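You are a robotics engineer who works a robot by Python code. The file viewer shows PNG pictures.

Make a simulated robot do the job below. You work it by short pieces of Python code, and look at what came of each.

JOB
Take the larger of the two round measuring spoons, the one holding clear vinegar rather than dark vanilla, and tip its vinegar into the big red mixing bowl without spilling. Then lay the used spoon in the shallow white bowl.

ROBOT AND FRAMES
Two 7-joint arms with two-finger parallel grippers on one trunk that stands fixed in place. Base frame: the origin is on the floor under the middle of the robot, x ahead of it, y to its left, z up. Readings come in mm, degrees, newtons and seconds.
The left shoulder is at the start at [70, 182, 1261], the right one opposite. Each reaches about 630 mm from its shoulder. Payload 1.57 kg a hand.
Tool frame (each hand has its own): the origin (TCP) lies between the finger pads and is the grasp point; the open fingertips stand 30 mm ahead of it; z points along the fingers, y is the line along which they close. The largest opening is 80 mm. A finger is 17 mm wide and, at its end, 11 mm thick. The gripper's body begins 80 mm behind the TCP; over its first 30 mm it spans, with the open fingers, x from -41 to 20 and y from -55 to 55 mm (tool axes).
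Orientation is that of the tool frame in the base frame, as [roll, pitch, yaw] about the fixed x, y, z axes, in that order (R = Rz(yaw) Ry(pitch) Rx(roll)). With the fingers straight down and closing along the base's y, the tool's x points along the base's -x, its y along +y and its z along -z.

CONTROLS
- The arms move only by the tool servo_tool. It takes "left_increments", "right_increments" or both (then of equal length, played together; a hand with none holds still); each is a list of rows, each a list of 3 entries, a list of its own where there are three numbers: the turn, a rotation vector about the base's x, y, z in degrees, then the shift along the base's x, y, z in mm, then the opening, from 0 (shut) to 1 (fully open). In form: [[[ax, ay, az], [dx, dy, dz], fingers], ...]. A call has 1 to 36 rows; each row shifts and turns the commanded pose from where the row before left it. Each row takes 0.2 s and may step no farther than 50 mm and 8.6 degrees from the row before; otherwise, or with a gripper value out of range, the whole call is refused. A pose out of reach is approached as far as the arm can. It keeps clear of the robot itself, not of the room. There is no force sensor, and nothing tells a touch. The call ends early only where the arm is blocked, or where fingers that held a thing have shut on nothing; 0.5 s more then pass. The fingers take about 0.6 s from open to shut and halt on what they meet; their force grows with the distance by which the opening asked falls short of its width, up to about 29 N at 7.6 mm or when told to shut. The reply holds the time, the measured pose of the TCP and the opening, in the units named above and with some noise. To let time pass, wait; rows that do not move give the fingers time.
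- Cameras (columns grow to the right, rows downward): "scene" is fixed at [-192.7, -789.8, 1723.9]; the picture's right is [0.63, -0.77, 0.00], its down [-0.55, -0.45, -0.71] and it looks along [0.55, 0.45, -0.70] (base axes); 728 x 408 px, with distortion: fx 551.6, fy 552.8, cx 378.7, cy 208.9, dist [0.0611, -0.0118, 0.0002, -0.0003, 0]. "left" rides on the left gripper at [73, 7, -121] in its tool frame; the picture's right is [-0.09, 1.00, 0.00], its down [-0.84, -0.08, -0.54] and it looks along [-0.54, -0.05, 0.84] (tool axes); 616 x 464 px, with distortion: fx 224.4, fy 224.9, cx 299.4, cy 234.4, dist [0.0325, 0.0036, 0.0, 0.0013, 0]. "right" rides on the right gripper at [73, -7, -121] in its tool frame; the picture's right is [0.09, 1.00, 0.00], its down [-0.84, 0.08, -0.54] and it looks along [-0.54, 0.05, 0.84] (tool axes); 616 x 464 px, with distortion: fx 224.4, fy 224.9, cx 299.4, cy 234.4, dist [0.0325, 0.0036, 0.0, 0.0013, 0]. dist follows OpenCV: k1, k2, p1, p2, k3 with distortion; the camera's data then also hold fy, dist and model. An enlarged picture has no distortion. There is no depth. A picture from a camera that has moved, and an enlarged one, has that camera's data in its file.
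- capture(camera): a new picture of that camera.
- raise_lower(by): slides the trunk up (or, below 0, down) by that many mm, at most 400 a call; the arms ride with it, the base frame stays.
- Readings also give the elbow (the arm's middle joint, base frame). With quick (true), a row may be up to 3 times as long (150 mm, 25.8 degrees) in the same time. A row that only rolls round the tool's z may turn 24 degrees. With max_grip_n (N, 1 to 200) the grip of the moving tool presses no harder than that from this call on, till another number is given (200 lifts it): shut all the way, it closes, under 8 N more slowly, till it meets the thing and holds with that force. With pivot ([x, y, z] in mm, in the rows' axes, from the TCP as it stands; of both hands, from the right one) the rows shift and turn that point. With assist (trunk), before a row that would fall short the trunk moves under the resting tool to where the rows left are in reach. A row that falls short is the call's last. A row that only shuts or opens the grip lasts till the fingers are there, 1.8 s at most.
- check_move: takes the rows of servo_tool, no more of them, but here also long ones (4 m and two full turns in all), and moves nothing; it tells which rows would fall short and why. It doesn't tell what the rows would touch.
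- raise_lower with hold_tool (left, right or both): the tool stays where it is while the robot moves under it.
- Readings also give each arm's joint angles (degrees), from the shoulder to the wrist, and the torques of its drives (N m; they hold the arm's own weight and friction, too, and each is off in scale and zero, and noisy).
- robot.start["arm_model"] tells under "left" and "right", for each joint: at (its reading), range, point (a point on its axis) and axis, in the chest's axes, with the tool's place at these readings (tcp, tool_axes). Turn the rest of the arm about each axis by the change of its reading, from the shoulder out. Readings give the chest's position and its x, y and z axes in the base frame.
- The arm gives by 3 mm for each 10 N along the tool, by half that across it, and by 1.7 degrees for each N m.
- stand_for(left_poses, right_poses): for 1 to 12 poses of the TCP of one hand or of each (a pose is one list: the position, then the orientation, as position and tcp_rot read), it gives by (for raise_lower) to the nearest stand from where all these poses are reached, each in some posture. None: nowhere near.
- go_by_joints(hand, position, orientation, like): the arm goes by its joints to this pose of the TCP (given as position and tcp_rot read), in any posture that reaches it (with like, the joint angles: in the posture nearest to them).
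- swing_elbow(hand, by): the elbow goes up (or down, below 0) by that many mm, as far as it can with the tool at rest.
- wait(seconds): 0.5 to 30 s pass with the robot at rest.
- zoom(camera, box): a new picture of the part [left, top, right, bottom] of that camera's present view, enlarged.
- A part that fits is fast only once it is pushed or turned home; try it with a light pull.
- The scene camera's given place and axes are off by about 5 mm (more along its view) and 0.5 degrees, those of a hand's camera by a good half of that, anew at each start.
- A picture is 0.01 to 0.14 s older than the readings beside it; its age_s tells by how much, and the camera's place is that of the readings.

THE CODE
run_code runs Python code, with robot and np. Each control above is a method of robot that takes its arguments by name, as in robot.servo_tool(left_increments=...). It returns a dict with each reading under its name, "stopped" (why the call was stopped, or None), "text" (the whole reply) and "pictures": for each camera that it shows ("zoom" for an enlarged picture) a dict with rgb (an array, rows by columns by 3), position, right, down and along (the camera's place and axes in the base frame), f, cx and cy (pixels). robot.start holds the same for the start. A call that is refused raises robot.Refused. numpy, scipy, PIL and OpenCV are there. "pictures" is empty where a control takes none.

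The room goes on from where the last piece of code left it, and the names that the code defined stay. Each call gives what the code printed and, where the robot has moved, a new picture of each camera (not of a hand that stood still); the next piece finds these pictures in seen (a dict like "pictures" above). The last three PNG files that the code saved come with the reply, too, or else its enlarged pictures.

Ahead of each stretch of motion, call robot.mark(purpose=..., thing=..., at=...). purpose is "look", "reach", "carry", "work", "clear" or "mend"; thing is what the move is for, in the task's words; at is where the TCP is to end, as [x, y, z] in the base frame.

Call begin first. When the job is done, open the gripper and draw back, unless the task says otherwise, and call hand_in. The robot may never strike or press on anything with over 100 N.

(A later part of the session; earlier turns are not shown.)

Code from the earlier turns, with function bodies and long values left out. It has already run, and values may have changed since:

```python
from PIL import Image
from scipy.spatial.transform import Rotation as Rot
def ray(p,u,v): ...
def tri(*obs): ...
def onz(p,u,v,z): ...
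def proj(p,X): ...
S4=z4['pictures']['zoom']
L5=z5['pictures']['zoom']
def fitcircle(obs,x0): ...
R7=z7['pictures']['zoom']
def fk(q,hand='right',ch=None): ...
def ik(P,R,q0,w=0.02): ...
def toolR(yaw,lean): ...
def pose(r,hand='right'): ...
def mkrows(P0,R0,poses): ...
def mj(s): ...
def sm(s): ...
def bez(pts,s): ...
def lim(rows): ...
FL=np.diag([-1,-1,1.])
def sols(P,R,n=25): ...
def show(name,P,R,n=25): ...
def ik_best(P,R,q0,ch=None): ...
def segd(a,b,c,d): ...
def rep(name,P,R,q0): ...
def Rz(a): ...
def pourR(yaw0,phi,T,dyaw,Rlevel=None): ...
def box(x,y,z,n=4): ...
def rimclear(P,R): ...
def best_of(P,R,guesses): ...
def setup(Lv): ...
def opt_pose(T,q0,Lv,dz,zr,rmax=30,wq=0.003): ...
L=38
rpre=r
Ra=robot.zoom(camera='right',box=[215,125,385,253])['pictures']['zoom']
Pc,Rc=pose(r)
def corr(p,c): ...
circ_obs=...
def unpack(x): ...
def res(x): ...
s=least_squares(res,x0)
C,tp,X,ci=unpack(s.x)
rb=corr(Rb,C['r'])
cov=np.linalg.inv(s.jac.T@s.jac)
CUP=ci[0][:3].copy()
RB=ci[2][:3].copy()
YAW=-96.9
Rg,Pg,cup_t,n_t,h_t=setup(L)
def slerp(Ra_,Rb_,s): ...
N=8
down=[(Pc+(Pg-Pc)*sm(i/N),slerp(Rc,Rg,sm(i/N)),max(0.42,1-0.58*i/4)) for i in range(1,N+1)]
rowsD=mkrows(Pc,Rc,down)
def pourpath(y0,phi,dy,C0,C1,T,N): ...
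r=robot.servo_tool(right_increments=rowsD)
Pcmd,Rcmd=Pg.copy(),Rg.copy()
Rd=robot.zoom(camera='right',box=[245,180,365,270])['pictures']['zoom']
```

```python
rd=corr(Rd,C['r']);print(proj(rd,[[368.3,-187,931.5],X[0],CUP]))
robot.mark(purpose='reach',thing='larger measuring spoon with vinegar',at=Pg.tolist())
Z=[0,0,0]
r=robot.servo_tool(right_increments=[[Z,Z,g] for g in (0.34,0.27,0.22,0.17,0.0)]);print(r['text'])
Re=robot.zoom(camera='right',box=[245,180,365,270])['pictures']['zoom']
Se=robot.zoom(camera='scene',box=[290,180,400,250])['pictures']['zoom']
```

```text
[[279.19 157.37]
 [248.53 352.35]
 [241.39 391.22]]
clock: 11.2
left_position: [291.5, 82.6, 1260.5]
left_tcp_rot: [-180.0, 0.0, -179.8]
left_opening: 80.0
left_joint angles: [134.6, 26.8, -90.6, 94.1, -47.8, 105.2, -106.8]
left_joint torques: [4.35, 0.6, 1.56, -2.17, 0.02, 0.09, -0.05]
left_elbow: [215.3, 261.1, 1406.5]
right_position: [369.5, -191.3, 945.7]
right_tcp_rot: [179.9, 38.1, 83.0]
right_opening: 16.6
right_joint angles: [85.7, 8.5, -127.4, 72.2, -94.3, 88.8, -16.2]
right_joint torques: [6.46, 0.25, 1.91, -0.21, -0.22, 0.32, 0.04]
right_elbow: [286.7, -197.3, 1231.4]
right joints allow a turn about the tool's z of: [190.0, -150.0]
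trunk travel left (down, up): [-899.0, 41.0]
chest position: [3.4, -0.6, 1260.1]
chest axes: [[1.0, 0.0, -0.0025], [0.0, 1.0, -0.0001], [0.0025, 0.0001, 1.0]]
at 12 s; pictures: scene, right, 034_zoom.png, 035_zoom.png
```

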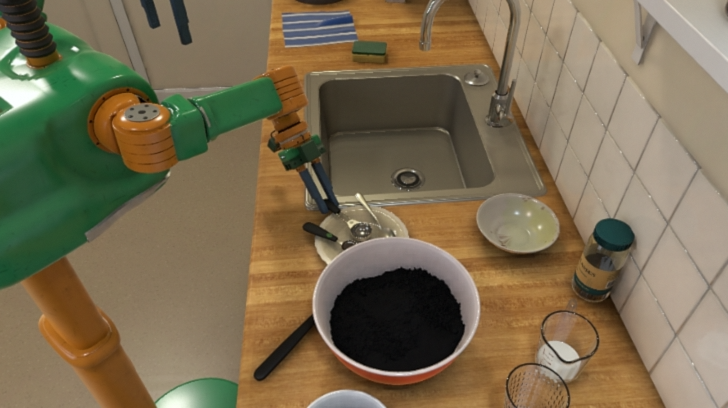

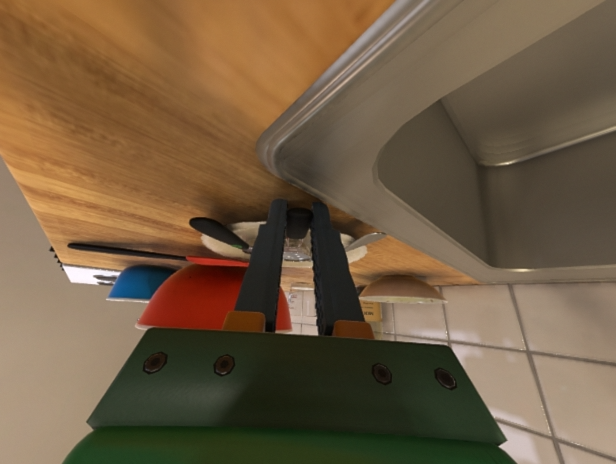

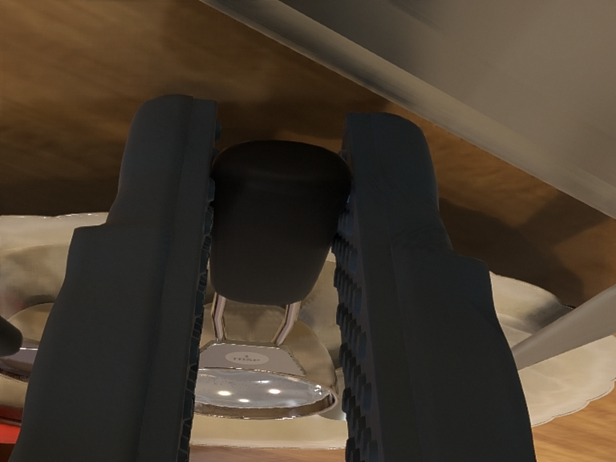

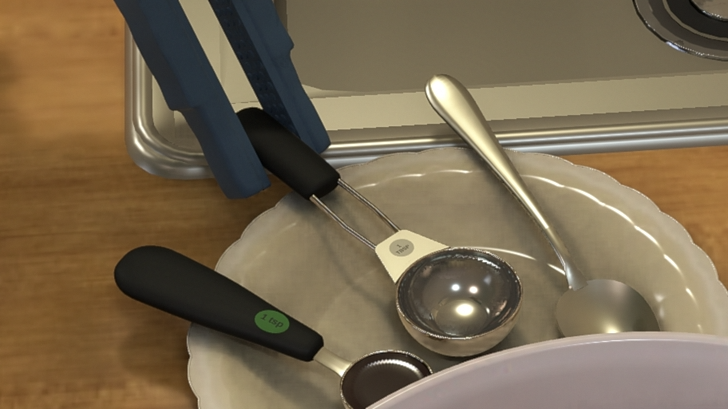

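```python
Pm,Rm=pose(r)
Clift=np.array([342,-324,1060.]);Ylift=-103
N=14;lift=[]
for i in range(1,N+1):
    s_=mj(i/N);c=bez([CUP,CUP+[0,0,80],Clift],s_);R=toolR(YAW+(Ylift-YAW)*s_**2,L)@FL
    lift.append((c-R@cup_t,R,0))
rows=mkrows(Pcmd,Rcmd,lift);print(lim(rows))
ck=robot.check_move(right_increments=rows)['text'];print(ck)
if ck.startswith('every row'):
    robot.mark(purpose='carry',thing='larger measuring spoon with vinegar',at=lift[-1][0].tolist())
    r=robot.servo_tool(right_increments=rows);print(r['text'])
    Pcmd,Rcmd=lift[-1][:2]
    Rf=robot.zoom(camera='right',box=[245,180,365,270])['pictures']['zoom']
    Sf=robot.zoom(camera='scene',box=[270,140,470,255])['pictures']['zoom']
```

```text
(np.float64(1.0272151164926053), np.float64(17.570841806522015))
every row is in reach
clock: 14.6
left_position: [291.7, 82.1, 1260.5]
left_tcp_rot: [-180.0, 0.0, -179.9]
left_opening: 80.0
left_joint angles: [134.6, 26.8, -90.6, 94.2, -47.8, 105.2, -106.8]
left_joint torques: [4.39, 0.51, 1.5, -2.09, 0.06, 0.07, -0.04]
left_elbow: [214.0, 260.1, 1403.0]
right_position: [368.8, -215.0, 1073.1]
right_tcp_rot: [179.6, 38.1, 76.8]
right_opening: 16.6
right_joint angles: [106.3, 19.6, -120.3, 86.3, -83.5, 103.7, -17.2]
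right_joint torques: [6.76, 0.36, 2.33, -0.75, -0.21, 0.65, 0.0]
right_elbow: [275.4, -239.0, 1310.3]
right joints allow a turn about the tool's z of: [190.0, -150.0]
trunk travel left (down, up): [-899.0, 41.0]
chest position: [3.7, -1.1, 1260.1]
chest axes: [[1.0, 0.0, -0.0028], [0.0, 1.0, 0.0002], [0.0028, -0.0002, 1.0]]
at 15 s; pictures: scene, right, 039_zoom.png, 040_zoom.png
```

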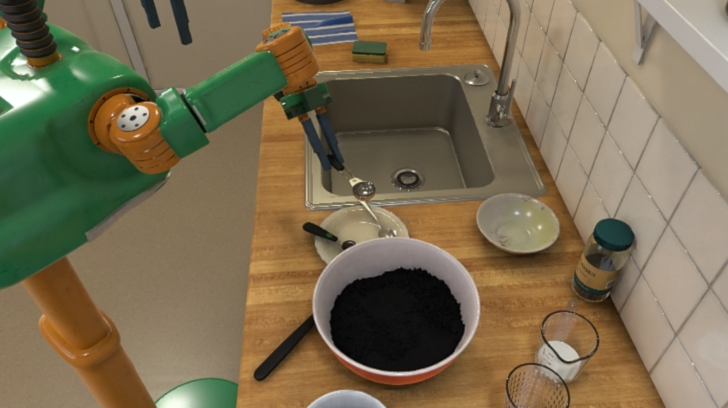

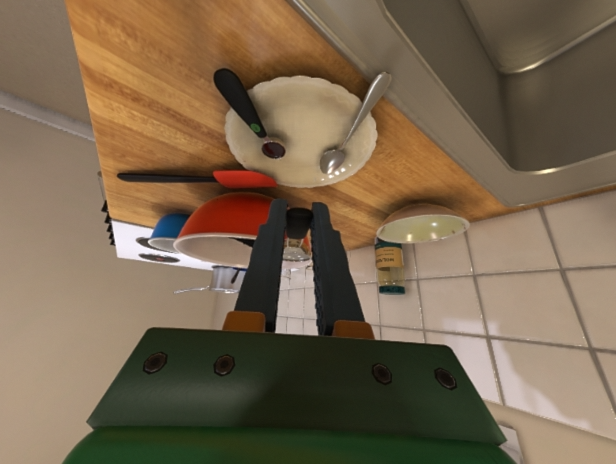

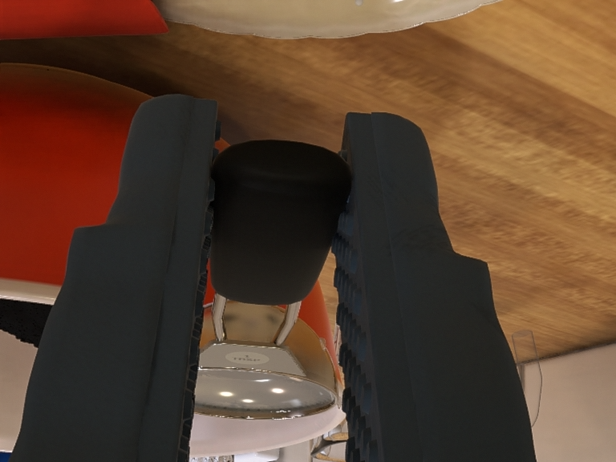

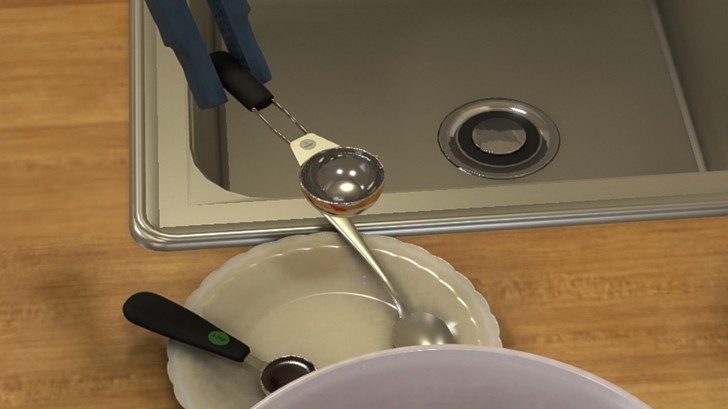

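```python
C0=np.array([226,-508,1058.]);C1=np.array([221,-510,1020.]);Y0=-135
N=18;carry=[]
for i in range(1,N+1):
    s_=mj(i/N);c=bez([Clift,(Clift+C0)/2+[0,0,8],C0],s_);R=toolR(Ylift+(Y0-Ylift)*s_,L)@FL
    carry.append((c-R@cup_t,R,0))
print(min(rimclear(P,R) for P,R,g in carry))
for phi,dy in [(-48,-88),(-48,-94)]:
    pp=pourpath(Y0,phi,dy,C0,C1,112,10)
    print(phi,dy,robot.check_move(right_increments=mkrows(Pcmd,Rcmd,carry+pp))['text'])
    q=np.array(r['right_joint angles'])
    for P,R,g in carry[-1:]+pp: q=rep(' clr %d'%rimclear(P,R),P,R,q)
def bright(p,n,g=0.4):
    Image.fromarray((255*(p['rgb']/255.)**g).astype(np.uint8)).save(n)
Sg=robot.zoom(camera='scene',box=[300,255,500,380])['pictures']['zoom']
Rgz=robot.zoom(camera='right',box=[170,185,290,275])['pictures']['zoom']
bright(Sg,'a.png');bright(R7,'b.png');bright(Rgz,'c.png')
```

```text
23.388143799126468
-48 -88 every row is in reach
 clr 30 [ 306. -429. 1071.] [ 110.   57. -129.   74.  -93.  104.  -33.] err 0.0 margin 11.0 elbow [ 204. -354. 1293.] wrist [ 398. -337. 1236.] dleft 217.0
 clr 39 [ 314. -441. 1083.] [ 115.   62. -127.   76.  -96.  102.  -25.] err 0.0 margin 13.0 elbow [ 185. -366. 1297.] wrist [ 385. -358. 1263.] dleft 221.0
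 clr 42 [ 316. -453. 1091.] [ 118.   69. -125.   81. -100.  101.  -14.] err 0.0 margin 14.0 elbow [ 164. -378. 1295.] wrist [ 365. -369. 1277.] dleft 223.0
 clr 44 [ 314. -464. 1096.] [ 120.   75. -122.   89. -107.  101.   -1.] err 0.0 margin 14.0 elbow [ 142. -387. 1287.] wrist [ 344. -370. 1282.] dleft 223.0
 clr 46 [ 310. -471. 1098.] [ 119.   80. -119.   97. -115.  101.   14.] err 0.0 margin 14.0 elbow [ 126. -393. 1278.] wrist [ 326. -362. 1276.] dleft 223.0
 clr 48 [ 305. -476. 1098.] [ 117.   83. -118.  104. -123.  103.   30.] err 0.0 margin 12.0 elbow [ 118. -395. 1271.] wrist [ 315. -345. 1262.] dleft 223.0
 clr 51 [ 300. -477. 1097.] [ 115.   81. -123.  109. -129.  106.   49.] err 0.0 margin 9.0 elbow [ 125. -394. 1272.] wrist [ 313. -325. 1241.] dleft 223.0
 clr 55 [ 298. -477. 1097.] [ 114.   74. -130.  108. -131.  109.   68.] err 0.0 margin 6.0 elbow [ 148. -386. 1278.] wrist [ 322. -305. 1215.] dleft 220.0
 clr 54 [ 298. -474. 1096.] [ 110.   63. -137.  101. -127.  112.   86.] err 0.0 margin 3.0 elbow [ 185. -368. 1284.] wrist [ 343. -289. 1184.] dleft 215.0
 clr 43 [ 300. -472. 1092.] [ 101.   50. -140.   87. -121.  113.   99.] err 0.1 margin 2.0 elbow [ 224. -339. 1273.] wrist [ 371. -282. 1146.] dleft 210.0
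 clr 38 [ 305. -471. 1086.] [  88.   38. -140.   63. -116.  114.  101.] err 0.1 margin 1.0 elbow [ 253. -303. 1238.] wrist [ 405. -287. 1104.] dleft 189.0
-48 -94 every row is in reach
 clr 30 [ 306. -429. 1071.] [ 110.   57. -129.   74.  -93.  104.  -33.] err 0.0 margin 11.0 elbow [ 204. -354. 1293.] wrist [ 398. -337. 1236.] dleft 217.0
 clr 39 [ 314. -442. 1083.] [ 114.   62. -127.   75.  -95.  102.  -25.] err 0.0 margin 13.0 elbow [ 187. -365. 1297.] wrist [ 386. -359. 1263.] dleft 221.0
 clr 42 [ 317. -455. 1091.] [ 118.   68. -125.   79. -100.  101.  -14.] err 0.0 margin 14.0 elbow [ 166. -376. 1295.] wrist [ 368. -372. 1277.] dleft 223.0
 clr 44 [ 315. -466. 1096.] [ 120.   74. -122.   86. -106.  101.   -1.] err 0.0 margin 14.0 elbow [ 146. -386. 1289.] wrist [ 349. -374. 1282.] dleft 223.0
 clr 45 [ 311. -475. 1098.] [ 119.   79. -120.   94. -114.  101.   15.] err 0.0 margin 14.0 elbow [ 131. -392. 1280.] wrist [ 332. -366. 1276.] dleft 223.0
 clr 48 [ 307. -480. 1098.] [ 117.   81. -120.  101. -121.  103.   32.] err 0.0 margin 12.0 elbow [ 125. -394. 1275.] wrist [ 323. -350. 1262.] dleft 223.0
 clr 50 [ 302. -482. 1097.] [ 116.   78. -124.  104. -127.  105.   50.] err 0.0 margin 10.0 elbow [ 134. -391. 1276.] wrist [ 324. -331. 1241.] dleft 223.0
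 clr 55 [ 300. -482. 1097.] [ 113.   71. -131.  102. -128.  108.   69.] err 0.0 margin 7.0 elbow [ 159. -382. 1282.] wrist [ 337. -313. 1215.] dleft 223.0
 clr 55 [ 300. -481. 1096.] [ 108.   60. -136.   93. -124.  111.   85.] err 0.0 margin 4.0 elbow [ 195. -362. 1283.] wrist [ 361. -300. 1184.] dleft 220.0
 clr 44 [ 303. -480. 1092.] [  98.   47. -138.   76. -118.  112.   95.] err 0.0 margin 3.0 elbow [ 232. -331. 1267.] wrist [ 392. -297. 1146.] dleft 205.0
 clr 39 [ 309. -480. 1086.] [  82.   33. -136.   43. -117.  113.   91.] err 0.1 margin 2.0 elbow [ 259. -287. 1216.] wrist [ 427. -307. 1104.] dleft 180.0
at 15 s; pictures: scene, a.png, b.png, c.png
```

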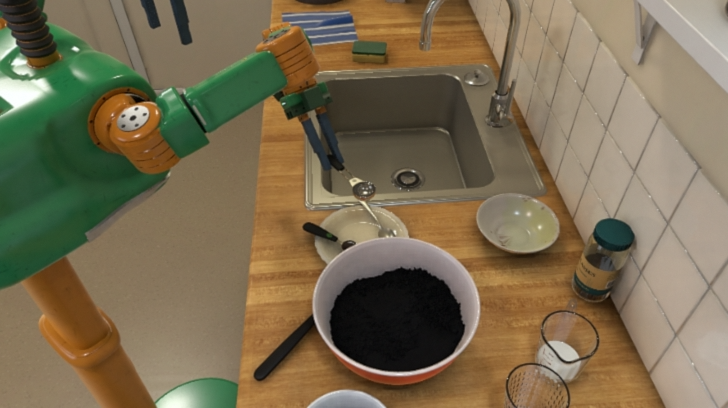

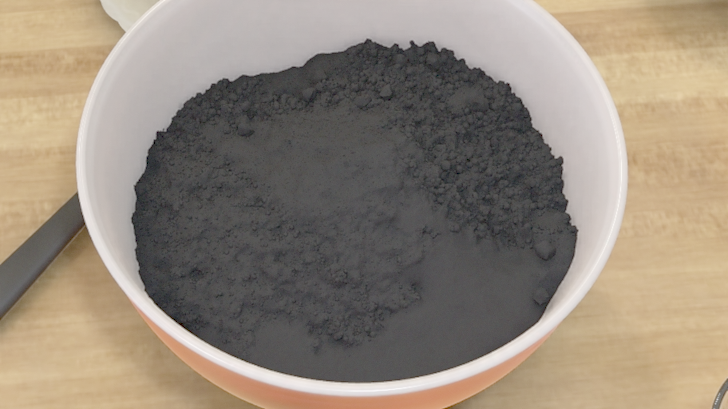

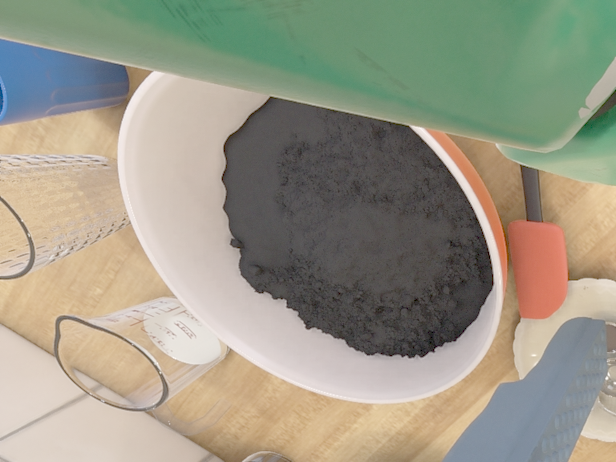

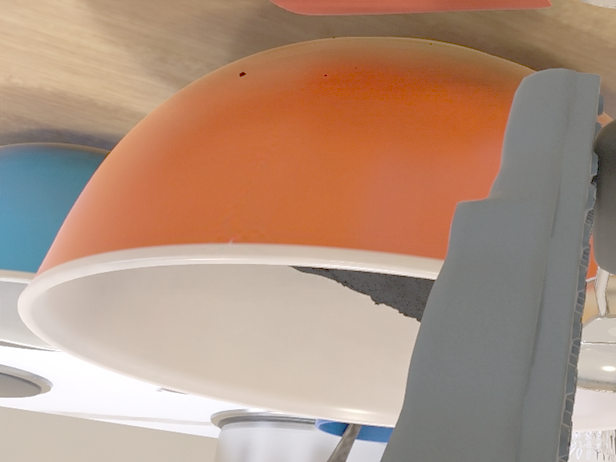

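```python
from scipy.ndimage import gaussian_filter as gf, map_coordinates as mc
rg=corr(Rgz,C['r'])
for u,v in [(292,266),(340,283),(380,304),(420,320)]:
    o,d=ray(rg,u,v);t=((RB-o)[:2]@d[:2])/(d[:2]@d[:2]);print(o+d*t,o+d*(t-40))
gx,gy=np.meshgrid(np.arange(110,330,0.7),np.arange(-605,-385,0.7))
def warp(p,z):
    uv=proj(p,np.stack([gx.ravel(),gy.ravel(),np.full(gx.size,z)],1));im=np.log(np.minimum(p['rgb'].astype(float).mean(2),40)+3)
    w=mc(im,[uv[:,1],uv[:,0]],order=1).reshape(gx.shape);return gf(w,1.0)-gf(w,5)
sg=corr(Sg,C['s']);r7=corr(R7,C['r'])
zs=np.arange(950,1040,1.5);sc=[]
for z in zs:
    a,b=warp(sg,z),warp(r7,z);sc.append(gf(a*b,9)/np.sqrt(gf(a*a,9)*gf(b*b,9)+1e-12))
sc=np.array(sc);H=zs[sc.argmax(0)];Q=sc.max(0)
print('x',gx[0,::22].round())
for j in range(0,gx.shape[0],22): print(round(gy[j,0]),' '.join('%5d'%h if q>0.4 else '    .' for h,q in zip(H[j,::22],Q[j,::22])))
```

```text
[ 179.3  -473.75  987.39] [ 197.69 -440.1   998.79]
[ 195.11 -483.59  990.98] [ 212.13 -449.13 1002.07]
[ 209.42 -491.02  997.13] [ 225.24 -455.84 1007.71]
[ 224.1  -497.36 1001.64] [ 238.7  -461.55 1011.86]
x [110. 125. 141. 156. 172. 187. 202. 218. 233. 249. 264. 279. 295. 310.
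 326.]
-605     .     .  1013     .     .   968   968   966   966     .   975   977   977     .     .
-590     .  1016  1013   953     .   969   968   966   966     .   977   975   968   969     .
-574     .     .   953   953  1001   969   968     .     .     .     .   966   968   971   972
-559     .     .   953   974  1001   968   971     .     .     .     .   971   971   971   969
-543     .     .   972   962     .  1034     .     .     .     .     .     .   971   969   969
-528     .   975     .     .     .     .     .     .     .     .     .     .     .   971   972
-513     .     .     .   965     .     .     .   998     .     .     .     .   975   975   972
-497     .     .     .     .     .     .   990   998     .     .     .     .     .   974   971
-482     .     .     .     .     .   981     .     .     .     .     .     .     .   978   972
-466     .     .   971     .   977   978     .     .     .     .     .   978     .     .   972
-451     .     .     .     .     .   975     .     .     .   971     .   971     .   966   969
-436     .     .   986     .     .     .   974   965     .     .   960     .   960   966   965
-420     .   986   984   984   981     .     .   965     .     .   956   957   960     .     .
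-405     .     .   984   981   981     .   975     .   969     .   956   956   959     .     .
-389     .     .   950   981   981   977   975     .   969     .   957   956     .     .     .
at 15 s; pictures: none, as the robot has not moved
```

```python
C0=np.array([230,-508,1060.]);C1=np.array([226,-514,1048.]);Y0=-135
N=18;carry=[]
for i in range(1,N+1):
    s_=mj(i/N);c=bez([Clift,(Clift+C0)/2+[0,0,8],C0],s_);R=toolR(Ylift+(Y0-Ylift)*s_,L)@FL
    carry.append((c-R@cup_t,R,0))
for phi,dy in [(-48,-90),(-56,-80),(-62,-72)]:
    pp=pourpath(Y0,phi,dy,C0,C1,110,10)
    print(phi,dy,robot.check_move(right_increments=mkrows(Pcmd,Rcmd,carry+pp))['text'])
    q=np.array(r['right_joint angles'])
    for P,R,g in carry[-1:]+pp[1::2]: q=rep(' clr %d'%rimclear(P,R),P,R,q)
```

```text
-48 -90 every row is in reach
 clr 29 [ 310. -429. 1073.] [ 110.   55. -129.   72.  -93.  104.  -34.] err 0.0 margin 11.0 elbow [ 207. -351. 1294.] wrist [ 402. -337. 1238.] dleft 216.0
 clr 46 [ 321. -455. 1098.] [ 119.   66. -125.   77.  -99.  102.  -16.] err 0.0 margin 13.0 elbow [ 170. -374. 1299.] wrist [ 372. -372. 1284.] dleft 223.0
 clr 59 [ 316. -475. 1115.] [ 124.   77. -122.   92. -112.  103.   11.] err 0.0 margin 12.0 elbow [ 134. -390. 1288.] wrist [ 335. -368. 1294.] dleft 223.0
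 clr 72 [ 307. -484. 1124.] [ 124.   79. -126.  104. -125.  107.   43.] err 0.0 margin 8.0 elbow [ 130. -392. 1283.] wrist [ 324. -335. 1270.] dleft 223.0
 clr 79 [ 304. -482. 1125.] [ 117.   63. -137.   98. -125.  112.   79.] err 0.1 margin 3.0 elbow [ 181. -368. 1297.] wrist [ 355. -301. 1217.] dleft 222.0
 clr 54 [ 311. -480. 1115.] [  94.   39. -141.   61. -116.  115.   94.] err 0.1 margin 0.0 elbow [ 251. -308. 1256.] wrist [ 417. -300. 1140.] dleft 192.0
-56 -80 every row is in reach
 clr 29 [ 310. -429. 1073.] [ 110.   55. -129.   72.  -93.  104.  -34.] err 0.0 margin 11.0 elbow [ 207. -351. 1294.] wrist [ 402. -337. 1238.] dleft 216.0
 clr 42 [ 320. -451. 1094.] [ 118.   66. -126.   81. -101.  102.  -13.] err 0.0 margin 13.0 elbow [ 172. -373. 1298.] wrist [ 373. -357. 1274.] dleft 223.0
 clr 50 [ 318. -469. 1106.] [ 121.   74. -125.   94. -114.  103.   14.] err 0.0 margin 12.0 elbow [ 147. -385. 1290.] wrist [ 345. -347. 1276.] dleft 223.0
 clr 59 [ 314. -478. 1112.] [ 119.   71. -129.  100. -124.  107.   46.] err 0.0 margin 8.0 elbow [ 155. -382. 1290.] wrist [ 343. -318. 1246.] dleft 223.0
 clr 67 [ 313. -479. 1112.] [ 109.   55. -137.   89. -123.  111.   76.] err 0.0 margin 4.0 elbow [ 207. -352. 1289.] wrist [ 375. -294. 1190.] dleft 216.0
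 clr 44 [ 320. -482. 1104.] [  84.   33. -137.   45. -119.  114.   81.] err 0.1 margin 1.0 elbow [ 261. -288. 1225.] wrist [ 430. -303. 1115.] dleft 180.0
-62 -72 every row is in reach
 clr 29 [ 310. -429. 1073.] [ 110.   55. -129.   72.  -93.  104.  -34.] err 0.0 margin 11.0 elbow [ 207. -351. 1294.] wrist [ 402. -337. 1238.] dleft 216.0
 clr 39 [ 319. -448. 1090.] [ 117.   65. -126.   83. -102.  102.  -11.] err 0.0 margin 13.0 elbow [ 175. -371. 1297.] wrist [ 374. -347. 1266.] dleft 222.0
 clr 44 [ 320. -463. 1099.] [ 118.   71. -126.   95. -115.  103.   16.] err 0.0 margin 12.0 elbow [ 157. -381. 1291.] wrist [ 352. -333. 1261.] dleft 223.0
 clr 50 [ 318. -473. 1103.] [ 114.   66. -131.   98. -123.  107.   47.] err 0.0 margin 8.0 elbow [ 174. -374. 1290.] wrist [ 354. -306. 1226.] dleft 223.0
 clr 56 [ 319. -477. 1102.] [ 103.   50. -137.   83. -122.  111.   72.] err 0.0 margin 4.0 elbow [ 223. -339. 1279.] wrist [ 386. -289. 1169.] dleft 210.0
 clr 39 [ 325. -482. 1094.] [  75.   27. -131.   28. -126.  111.   70.] err 0.1 margin 4.0 elbow [ 263. -267. 1193.] wrist [ 436. -304. 1094.] dleft 168.0
at 15 s; pictures: scene
```

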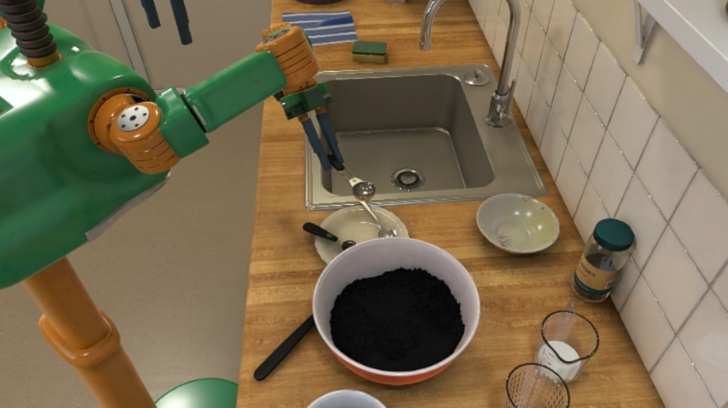

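```python
rows=mkrows(Pcmd,Rcmd,carry);print(lim(rows))
robot.mark(purpose='carry',thing='larger measuring spoon with vinegar',at=carry[-1][0].tolist())
r=robot.servo_tool(right_increments=rows);print(r['text'])
Pcmd,Rcmd=carry[-1][:2]
Rh=robot.zoom(camera='right',box=[190,130,410,295])['pictures']['zoom']
Sh=robot.zoom(camera='scene',box=[350,220,500,330])['pictures']['zoom']
bright(Rh,'a.png',0.6);bright(Sh,'b.png',0.7)
```

```text
(np.float64(3.3060001016105423), np.float64(23.155896378169903))
clock: 19.6
left_position: [291.0, 81.4, 1260.5]
left_tcp_rot: [-180.0, 0.0, -179.9]
left_opening: 80.0
left_joint angles: [134.5, 27.0, -90.7, 94.5, -48.0, 105.0, -106.8]
left_joint torques: [4.37, 0.37, 1.58, -2.0, 0.07, 0.1, -0.06]
left_elbow: [214.0, 260.1, 1403.0]
right_position: [310.1, -429.6, 1073.0]
right_tcp_rot: [179.9, 38.2, 44.7]
right_opening: 16.6
right_joint angles: [111.1, 54.8, -131.9, 73.4, -91.6, 102.9, -32.7]
right_joint torques: [5.1, -2.14, 2.3, -1.21, -0.26, 0.64, -0.01]
right_elbow: [206.1, -351.6, 1296.0]
right joints allow a turn about the tool's z of: [200.0, -130.0]
trunk travel left (down, up): [-899.0, 41.0]
chest position: [2.7, -1.9, 1261.9]
chest axes: [[1.0, 0.0, -0.0025], [0.0, 1.0, 0.0014], [0.0025, -0.0014, 1.0]]
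at 20 s; pictures: scene, right, a.png, b.png
```

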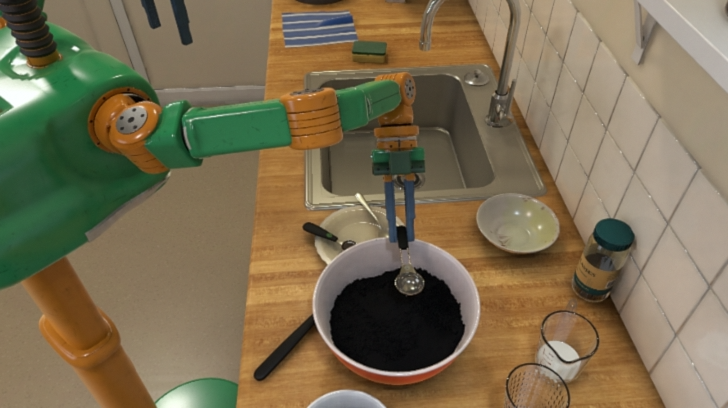

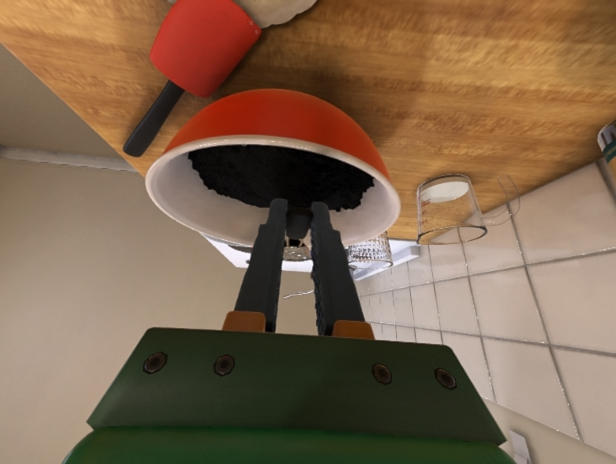

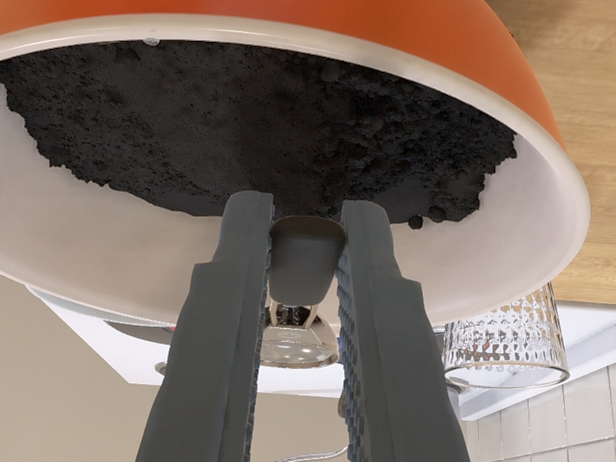

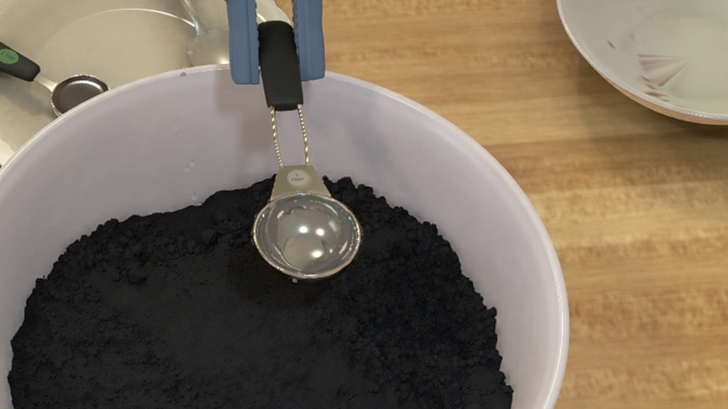

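```python
a=robot.zoom(camera='scene',box=[335,215,445,300])['pictures']['zoom']
b=robot.zoom(camera='right',box=[170,0,370,150])['pictures']['zoom']
c=robot.zoom(camera='left',box=[0,85,170,215])['pictures']['zoom']
```

```text
at 20 s; pictures: 055_zoom.png, 056_zoom.png, 057_zoom.png
```

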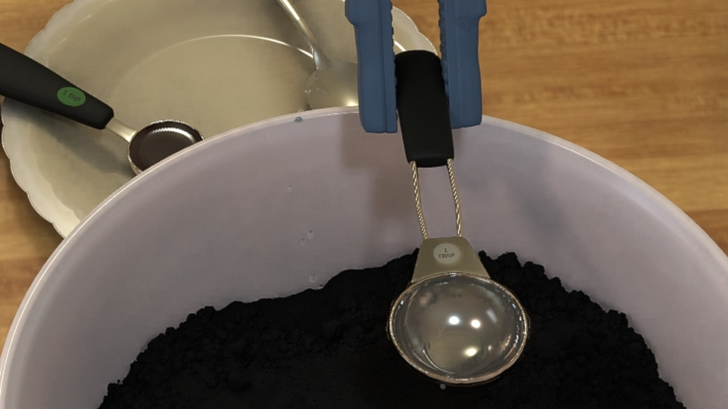

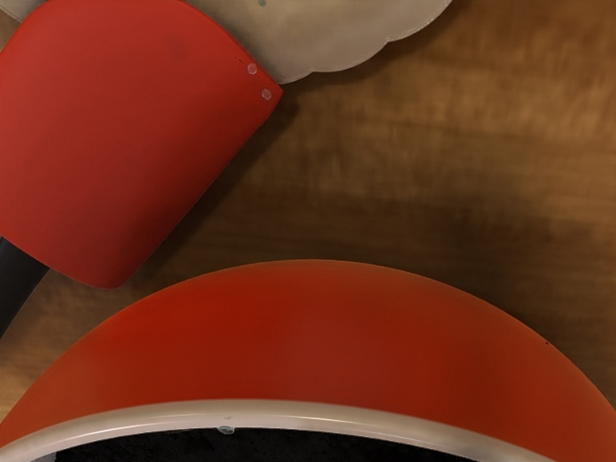

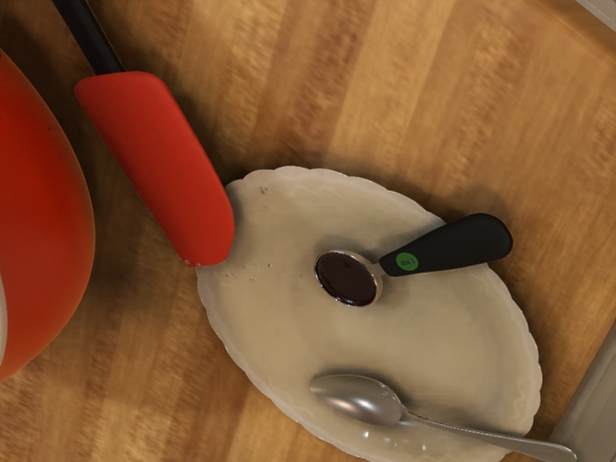

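```python
PHI,DY,T=-58,-76,108
N=29;pour=[]
for i in range(1,N+1):
    s_=sm(i/N);R=pourR(Y0,PHI,T*s_,DY*s_);pour.append((C0+(C1-C0)*sm(i/N/0.6)-R@cup_t,R,0))
pour+= [pour[-1]]*7
rows=mkrows(Pcmd,Rcmd,pour);print(lim(rows),min(rimclear(P,R) for P,R,g in pour))
ck=robot.check_move(right_increments=rows)['text'];print(ck)
if ck.startswith('every row'):
    robot.mark(purpose='work',thing='tip the vinegar into the big red mixing bowl',at=pour[-1][0].tolist())
    r=robot.servo_tool(right_increments=rows);print(r['text'])
    Pcmd,Rcmd=pour[-1][:2]
    Ri=robot.zoom(camera='right',box=[245,195,365,285])['pictures']['zoom']
    Si=robot.zoom(camera='scene',box=[330,220,500,350])['pictures']['zoom']
    Li=robot.zoom(camera='left',box=[0,85,170,215])['pictures']['zoom']
```

```text
(np.float64(6.8271176635820785), np.float64(5.323223097379685)) 29.997041813550457
every row is in reach
clock: 27.4
left_position: [291.0, 81.4, 1260.5]
left_tcp_rot: [-180.0, 0.0, -179.9]
left_opening: 80.0
left_joint angles: [134.5, 27.0, -90.6, 94.5, -47.9, 105.0, -106.7]
left_joint torques: [4.46, 0.42, 1.68, -1.95, 0.08, 0.09, -0.04]
left_elbow: [214.0, 260.1, 1403.0]
right_position: [321.0, -481.2, 1100.0]
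right_tcp_rot: [94.7, -36.2, -33.5]
right_opening: 16.6
right_joint angles: [83.7, 35.3, -132.2, 48.3, -123.5, 115.3, 79.9]
right_joint torques: [6.25, 0.44, 0.61, -1.53, -0.64, 0.69, 0.02]
right_elbow: [255.2, -296.0, 1226.4]
right joints allow a turn about the tool's z of: [90.0, -250.0]
trunk travel left (down, up): [-899.0, 41.0]
chest position: [3.0, -1.7, 1261.9]
chest axes: [[1.0, 0.0, -0.0027], [0.0, 1.0, 0.0012], [0.0027, -0.0012, 1.0]]
at 27 s; pictures: scene, right, 060_zoom.png, 061_zoom.png, 062_zoom.png
```

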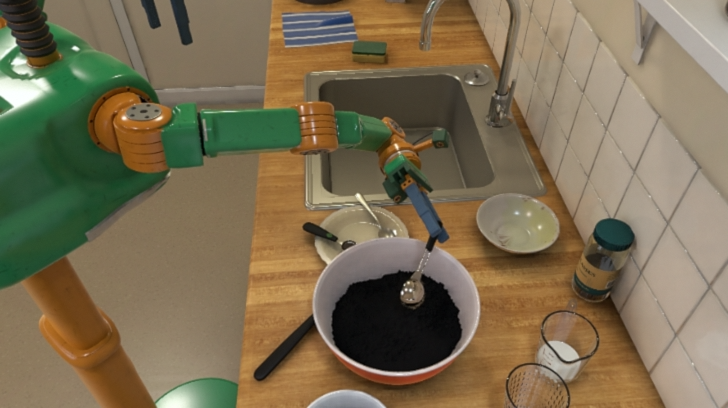

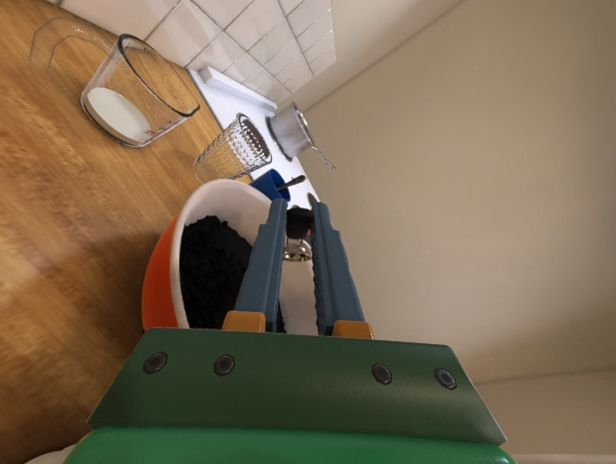

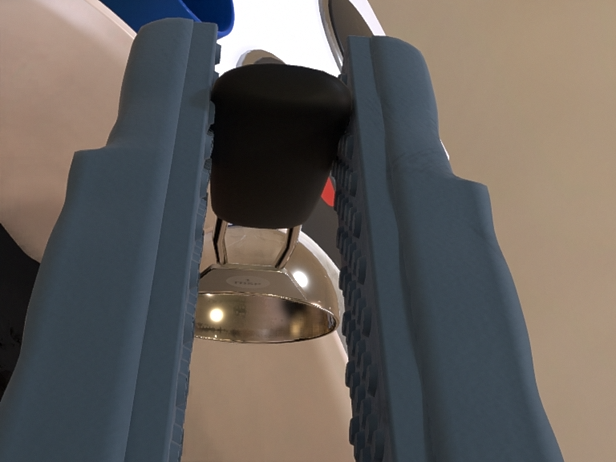

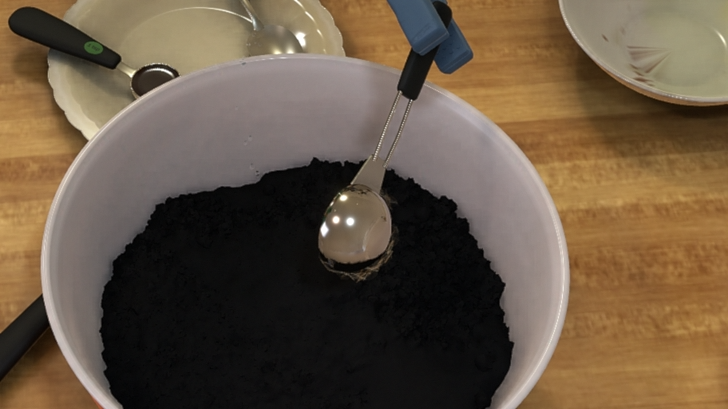

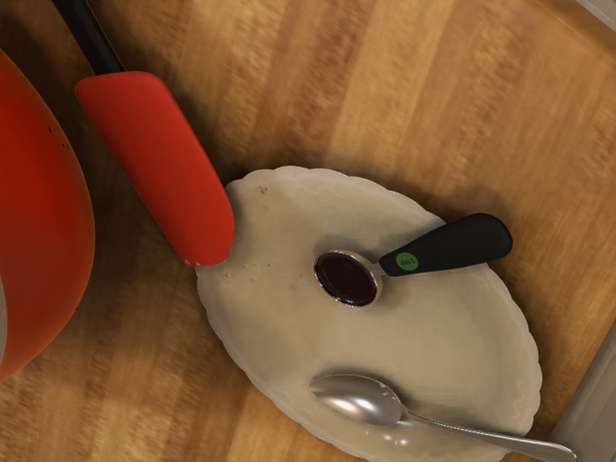

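```python
CH=np.array(r['chest position']);CA=np.array(r['chest axes']).T
qn=np.array(r['right_joint angles']);print(fk(qn)[0],r['right_position'])
SH=fk(qn)[2][1]
def layR(yaw,pitch,roll):
    R=toolR(yaw,L-pitch)@FL;return Rot.from_rotvec((R@h_t)*np.radians(roll)).as_matrix()@R
for pitch,roll in [(18,0),(17,10),(17,15),(16,15),(17,20),(14,0)]:
    b=min((np.linalg.norm((np.array([549,-534,933])+layR(y,pitch,roll)@(np.array([0,0,-210])-cup_t)-SH)[:2]),y) for y in range(-80,10))
    w=np.array([549,-534,933])+layR(b[1],pitch,roll)@(np.array([0,0,-210])-cup_t)
    print(pitch,roll,b,np.linalg.norm(w-SH),w)
Sj=robot.zoom(camera='scene',box=[355,260,475,330])['pictures']['zoom']
bright(Sj,'a.png',0.55)
```

```text
[ 319.48 -480.08 1101.61] [321.0, -481.2, 1100.0]
18 0 (np.float64(417.7714293241974), -36) 426.1241277981195 [ 407.51 -430.35 1177.63]
17 10 (np.float64(410.24182261327667), -46) 419.8985205936378 [ 401.88 -425.3  1172.05]
17 15 (np.float64(406.1861300900451), -50) 416.630113029644 [ 397.55 -424.33 1168.88]
16 15 (np.float64(402.2090370711109), -50) 413.4843667019994 [ 394.92 -421.2  1165.68]
17 20 (np.float64(400.7329844588965), -55) 412.3346773644862 [ 394.73 -418.97 1164.46]
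14 0 (np.float64(401.13508665401105), -36) 412.6465941039751 [ 394.05 -420.58 1164.79]
at 27 s; pictures: a.png
```

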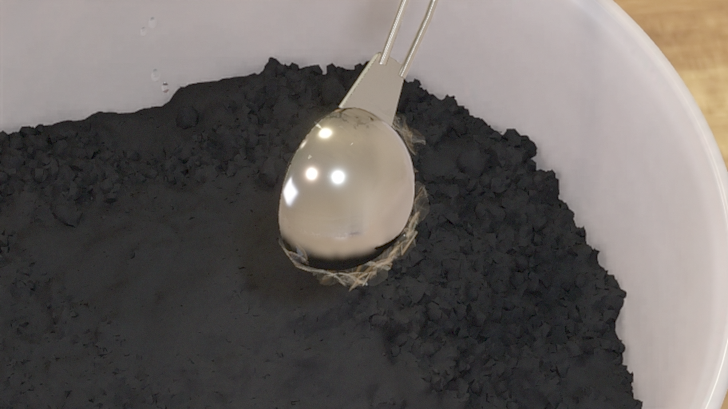

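```python
YW,PW,RW=-46,17,10
Rlay=layR(YW,PW,RW);Cw=np.array([548,-533,1022.])
A0=Rz(-(Y0+DY))@Rcmd;A1=Rz(-YW)@Rlay
def trap(t,a=0.25):
    v=1/(1-a)
    return v*t*t/(2*a) if t<a else (1-v*(1-t)**2/(2*a) if t>1-a else v*(t-a/2))
N=32;go=[]
for i in range(1,N+1):
    s_=trap(i/N);u=min(1,s_/0.8);u=1-(1-u)**1.4
    R=Rz(Y0+DY+(YW-Y0-DY)*s_)@slerp(A0,A1,u)
    c=bez([C1,[250,-505,1075],[470,-520,1095],Cw],sm((i/N-0.12)/0.88))
    go.append((c-R@cup_t,R,0))
rows=mkrows(Pcmd,Rcmd,go);print(lim(rows))
q=qn.copy()
for P,R,g in go[1::2]:
    c=P+R@cup_t
    q=rep('cup %s tilt %d clr %d'%(c.round(),np.degrees(np.arccos((R@n_t)[2])),rimclear(P,R)),P,R,q)
print(robot.check_move(right_increments=rows)['text'])
```

```text
(np.float64(9.445251240613509), np.float64(14.444136125565267))
cup [ 226. -514. 1048.] tilt 106 clr 45 [ 320. -480. 1103.] [  89.   36. -138.   55. -119.  114.   83.] err 0.1 margin 1.0 elbow [ 256. -300. 1240.] wrist [ 421. -297. 1122.] dleft 187.0
cup [ 226. -514. 1048.] tilt 101 clr 49 [ 316. -476. 1106.] [  97.   43. -140.   73. -119.  114.   86.] err 0.1 margin 1.0 elbow [ 243. -320. 1266.] wrist [ 399. -286. 1141.] dleft 199.0
cup [ 227. -514. 1049.] tilt 93 clr 60 [ 312. -469. 1111.] [ 107.   52. -140.   94. -124.  114.   83.] err 0.1 margin 1.0 elbow [ 215. -346. 1288.] wrist [ 365. -275. 1172.] dleft 211.0
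cup [ 232. -513. 1053.] tilt 82 clr 70 [ 310. -462. 1118.] [ 117.   66. -137.  112. -132.  113.   69.] err 0.1 margin 2.0 elbow [ 169. -376. 1293.] wrist [ 324. -274. 1211.] dleft 191.0
cup [ 243. -512. 1057.] tilt 71 clr 70 [ 314. -453. 1125.] [ 121.   81. -127.  121. -135.  110.   44.] err 0.0 margin 5.0 elbow [ 124. -395. 1278.] wrist [ 293. -286. 1250.] dleft 196.0
cup [ 262. -511. 1063.] tilt 60 clr 71 [ 326. -445. 1130.] [ 118.   86. -114.  121. -130.  104.   20.] err 0.0 margin 11.0 elbow [ 106. -399. 1270.] wrist [ 285. -304. 1280.] dleft 214.0
cup [ 290. -512. 1068.] tilt 50 clr 73 [ 346. -436. 1132.] [ 120.   85. -111.  113. -121.   99.   -1.] err 0.0 margin 16.0 elbow [ 111. -398. 1275.] wrist [ 297. -323. 1302.] dleft 224.0
cup [ 327. -513. 1071.] tilt 41 clr 78 [ 372. -428. 1132.] [ 121.   78. -112.  102. -112.   94.  -21.] err 0.0 margin 21.0 elbow [ 132. -392. 1288.] wrist [ 325. -336. 1315.] dleft 224.0
cup [ 368. -515. 1072.] tilt 32 clr 87 [ 400. -421. 1128.] [ 118.   70. -112.   88. -106.   90.  -40.] err 0.0 margin 25.0 elbow [ 160. -380. 1299.] wrist [ 358. -342. 1318.] dleft 224.0
cup [ 412. -518. 1070.] tilt 26 clr 97 [ 425. -418. 1121.] [ 113.   62. -110.   75. -102.   87.  -60.] err 0.0 margin 28.0 elbow [ 187. -364. 1302.] wrist [ 389. -344. 1314.] dleft 222.0
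cup [ 453. -522. 1064.] tilt 21 clr 105 [ 445. -418. 1111.] [ 108.   57. -108.   66. -101.   84.  -79.] err 0.0 margin 31.0 elbow [ 205. -353. 1297.] wrist [ 408. -347. 1305.] dleft 217.0
cup [ 488. -525. 1055.] tilt 19 clr 109 [ 457. -426. 1100.] [ 103.   57. -103.   63. -102.   79.  -96.] err 0.0 margin 36.0 elbow [ 205. -354. 1287.] wrist [ 408. -361. 1294.] dleft 217.0
cup [ 515. -528. 1044.] tilt 19 clr 110 [ 464. -437. 1089.] [  98.   59.  -98.   58. -101.   74. -113.] err 0.0 margin 41.0 elbow [ 202. -358. 1277.] wrist [ 403. -384. 1283.] dleft 219.0
cup [ 534. -531. 1033.] tilt 19 clr 112 [ 470. -449. 1079.] [  94.   59.  -94.   51.  -98.   70. -128.] err 0.0 margin 44.0 elbow [ 204. -357. 1269.] wrist [ 401. -405. 1272.] dleft 218.0
cup [ 545. -532. 1025.] tilt 19 clr 111 [ 473. -456. 1070.] [  92.   57.  -93.   44.  -94.   68. -139.] err 0.0 margin 33.0 elbow [ 209. -353. 1265.] wrist [ 401. -419. 1264.] dleft 217.0
cup [ 548. -533. 1022.] tilt 19 clr 111 [ 474. -459. 1067.] [  91.   56.  -93.   41.  -93.   67. -143.] err 0.0 margin 29.0 elbow [ 212. -351. 1263.] wrist [ 401. -424. 1261.] dleft 216.0
every row is in reach
at 27 s; pictures: scene
```

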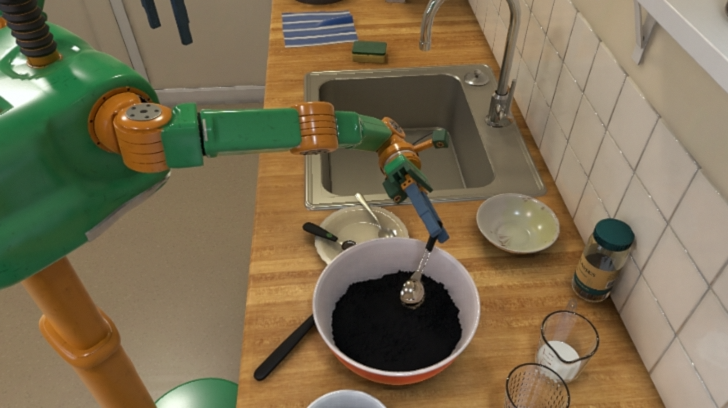

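```python
N=36;go=[]
for i in range(1,N+1):
    s_=trap(i/N);u=min(1,s_/0.8);u=1-(1-u)**1.4
    R=Rz(Y0+DY+(YW-Y0-DY)*s_)@slerp(A0,A1,u)
    c=bez([C1,[250,-505,1075],[470,-520,1095],Cw],sm((i/N-0.14)/0.86))
    go.append((c-R@cup_t,R,0))
rows=mkrows(Pcmd,Rcmd,go);print(lim(rows))
ck=robot.check_move(right_increments=rows)['text'];print(ck)
if ck.startswith('every row'):
    robot.mark(purpose='carry',thing='used measuring spoon to the shallow white bowl',at=go[-1][0].tolist())
    r=robot.servo_tool(right_increments=rows);print(r['text'])
    Pcmd,Rcmd=go[-1][:2]
    Rk=robot.zoom(camera='right',box=[200,130,400,280])['pictures']['zoom']
    Sk=robot.zoom(camera='scene',box=[420,150,600,260])['pictures']['zoom']
```

```text
(np.float64(8.40173623525289), np.float64(12.988794086674684))
every row is in reach
clock: 35.0
left_position: [291.1, 81.4, 1260.5]
left_tcp_rot: [-180.0, 0.0, -179.9]
left_opening: 80.0
left_joint angles: [134.6, 27.0, -90.6, 94.3, -47.9, 105.2, -106.8]
left_joint torques: [4.51, 0.39, 1.68, -1.99, 0.09, 0.09, -0.05]
left_elbow: [216.0, 262.2, 1403.7]
right_position: [474.9, -459.2, 1066.4]
right_tcp_rot: [169.6, 20.4, 127.1]
right_opening: 16.6
right_joint angles: [99.8, 56.0, -112.5, 43.3, -80.4, 61.7, -141.9]
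right_joint torques: [6.15, -0.91, 2.19, -0.68, -0.14, -0.41, 0.05]
right_elbow: [207.1, -349.3, 1274.3]
right joints allow a turn about the tool's z of: [320.0, -30.0]
trunk travel left (down, up): [-899.0, 41.0]
chest position: [4.0, -1.5, 1261.3]
chest axes: [[1.0, 0.0, -0.0027], [0.0, 1.0, 0.0016], [0.0027, -0.0016, 1.0]]
at 35 s; pictures: scene, right, 069_zoom.png, 070_zoom.png
```

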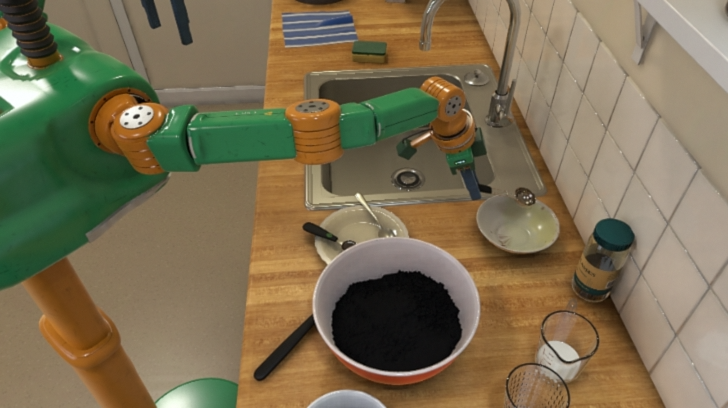

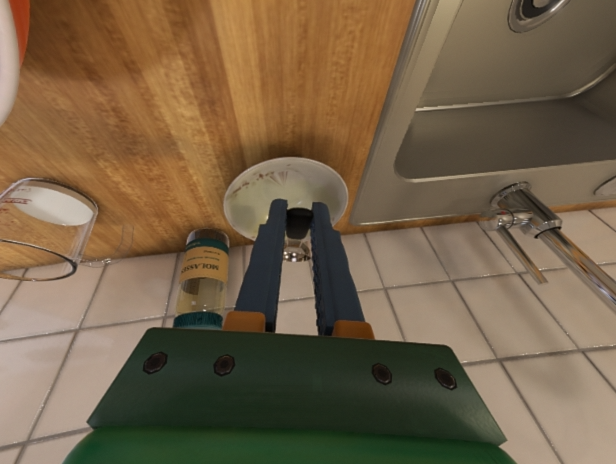

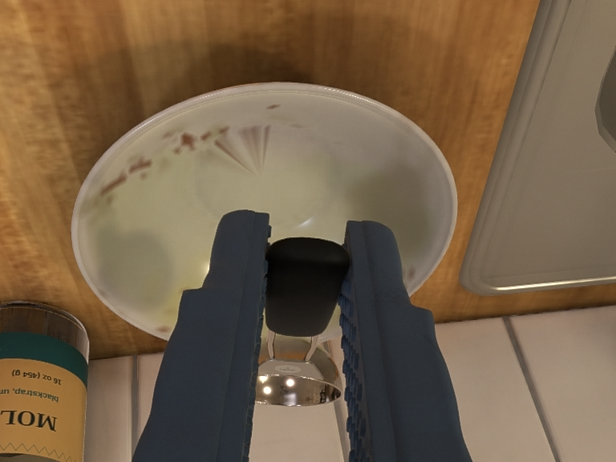

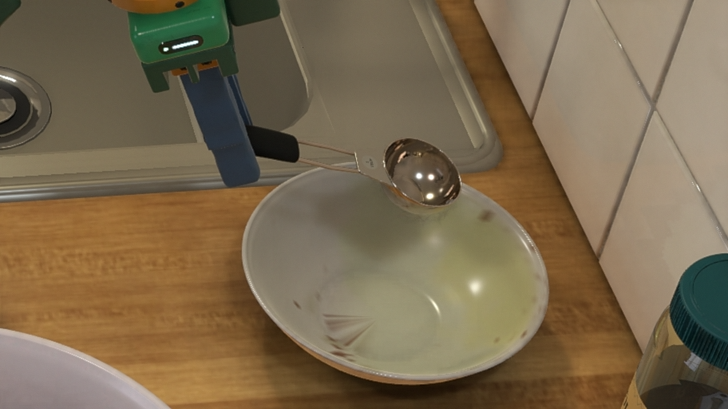

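```python
rk=corr(Rk,C['r']);sk=corr(Sk,C['s']);s4=corr(S4,C['s']);l5=corr(L5,C['l'])
wf=fitcircle([(s4,circ_obs['white'][0][2]),(l5,circ_obs['white'][1][2]),(rk,[(71,228),(88,175),(130,132),(200,96),(280,82),(360,95),(420,128),(457,205),(440,262),(100,298),(150,335)])],[551,-535,952,78]);print(wf)
print(tri((s4,328,270),(l5,364,180),(rk,259,175)))
print('flat',[onz(sk,u,v,911).round() for u,v in [(441,312),(425,293),(380,273),(320,300)]])
Pm,Rm=pose(r)
lab_t=Rg.T@(X[0]-Pg)
print(proj(sk,[Pm+Rm@cup_t,Pm+Rm@lab_t]),proj(rk,[Pm+Rm@cup_t,Pm+Rm@lab_t]))
print(tri((sk,370,163),(rk,290,369)),Pm+Rm@lab_t)
# cup depth from silhouette (camera near grasp)
for p,uv in ((rb,[(300,303),(240,313),(352,336)]),(rd,[(250,300),(190,309),(310,327)]),(corr(Sf,C['s']),[(343,217)])):
    for u,v in uv:
        o,d=ray(p,u,v);cc=CUP if p is rb or p is rd else Clift;print(np.linalg.norm(np.cross(cc-o,d)))
# underside of grip
o,d=ray(rd,280,137);print(o+d*(-190-o[1])/d[1]);o,d=ray(rd,258,301);print(o+d*(-235-o[1])/d[1])
```

```text
(array([ 551.01, -535.07,  952.02,   79.2 ]), np.float64(1.0930198433737948))
(array([ 548.63, -533.7 ,  910.63]), array([0.35, 0.89, 1.01]))
flat [array([ 576., -559.,  911.]), array([ 583., -546.,  911.]), array([ 581., -519.,  911.]), array([ 542., -504.,  911.])]
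[[411.78 170.75]
 [359.15 161.71]] [[285.01 383.79]
 [289.41 359.82]]
(array([ 533.29, -517.12, 1028.09]), array([0.51, 0.51])) [ 529.25 -512.92 1028.73]
21.276837833755934
21.31463070895973
21.277651271631306
19.975428265391848
21.148936491610453
20.481440978424995
19.181401188184335
[ 367.99 -190.    927.26]
[ 362.42 -235.    934.38]
at 35 s; pictures: none, as the robot has not moved
```

```python
Tc=Rc.T@np.stack([Ra['right'],Ra['down'],Ra['along']],1);pc_t=Rc.T@(Ra['position']-Pc)
def tool_from_cam(p):
    R=np.stack([p['right'],p['down'],p['along']],1)@Tc.T;return p['position']-R@pc_t,R
print(pc_t)
for p in (Rd,Re,Rf,Rh,Rk):
    P,R=tool_from_cam(p);print(P,Rot.from_matrix(R).as_euler('xyz',degrees=True))
for k in range(3):
    c=robot.capture(camera='right');P,R=tool_from_cam(c['pictures']['right']);print(c.get('right_position'),c.get('right_tcp_rot'),P,Rot.from_matrix(R).as_euler('xyz',degrees=True))
print(Pcmd,Rot.from_matrix(Rcmd).as_euler('xyz',degrees=True))
Sk2=robot.zoom(camera='scene',box=[450,160,570,228])['pictures']['zoom'];sk2=corr(Sk2,C['s'])
print(proj(sk2,[Pcmd+Rcmd@cup_t,Pcmd+Rcmd@lab_t]+[Pcmd+Rcmd@[x,-20,30] for x in (-8.3,8.3)]))
print(proj(corr(Sh,C['s']),[carry[-1][0]+carry[-1][1]@lab_t]),(297,178));print(proj(corr(Sf,C['s']),[lift[-1][0]+lift[-1][1]@lab_t]),(307,144))
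```

```text
[  73.04   -7.34 -120.73]
[ 368.32 -191.47  944.78] [179.65  38.13  82.91]
[ 369.55 -192.26  944.72] [179.75  38.15  82.88]
[ 369.5  -212.67 1073.2 ] [179.59  38.23  76.92]
[ 311.13 -428.44 1073.58] [179.72  38.31  44.8 ]
[ 474.87 -459.33 1067.42] [169.49  20.49 127.01]
None None [ 474.87 -459.33 1067.42] [169.49  20.49 127.01]
None None [ 474.87 -459.33 1067.42] [169.49  20.49 127.01]
None None [ 474.87 -459.33 1067.42] [169.49  20.49 127.01]
[ 474.34 -459.   1067.4 ] [169.79  20.45 127.45]
[[438.37 213.58]
 [353.08 199.2 ]
 [180.72 229.08]
 [126.21 241.79]]
[[295.83 177.4 ]] (297, 178)
[[308.41 148.33]] (307, 144)
at 35 s; pictures: 075_zoom.png
```

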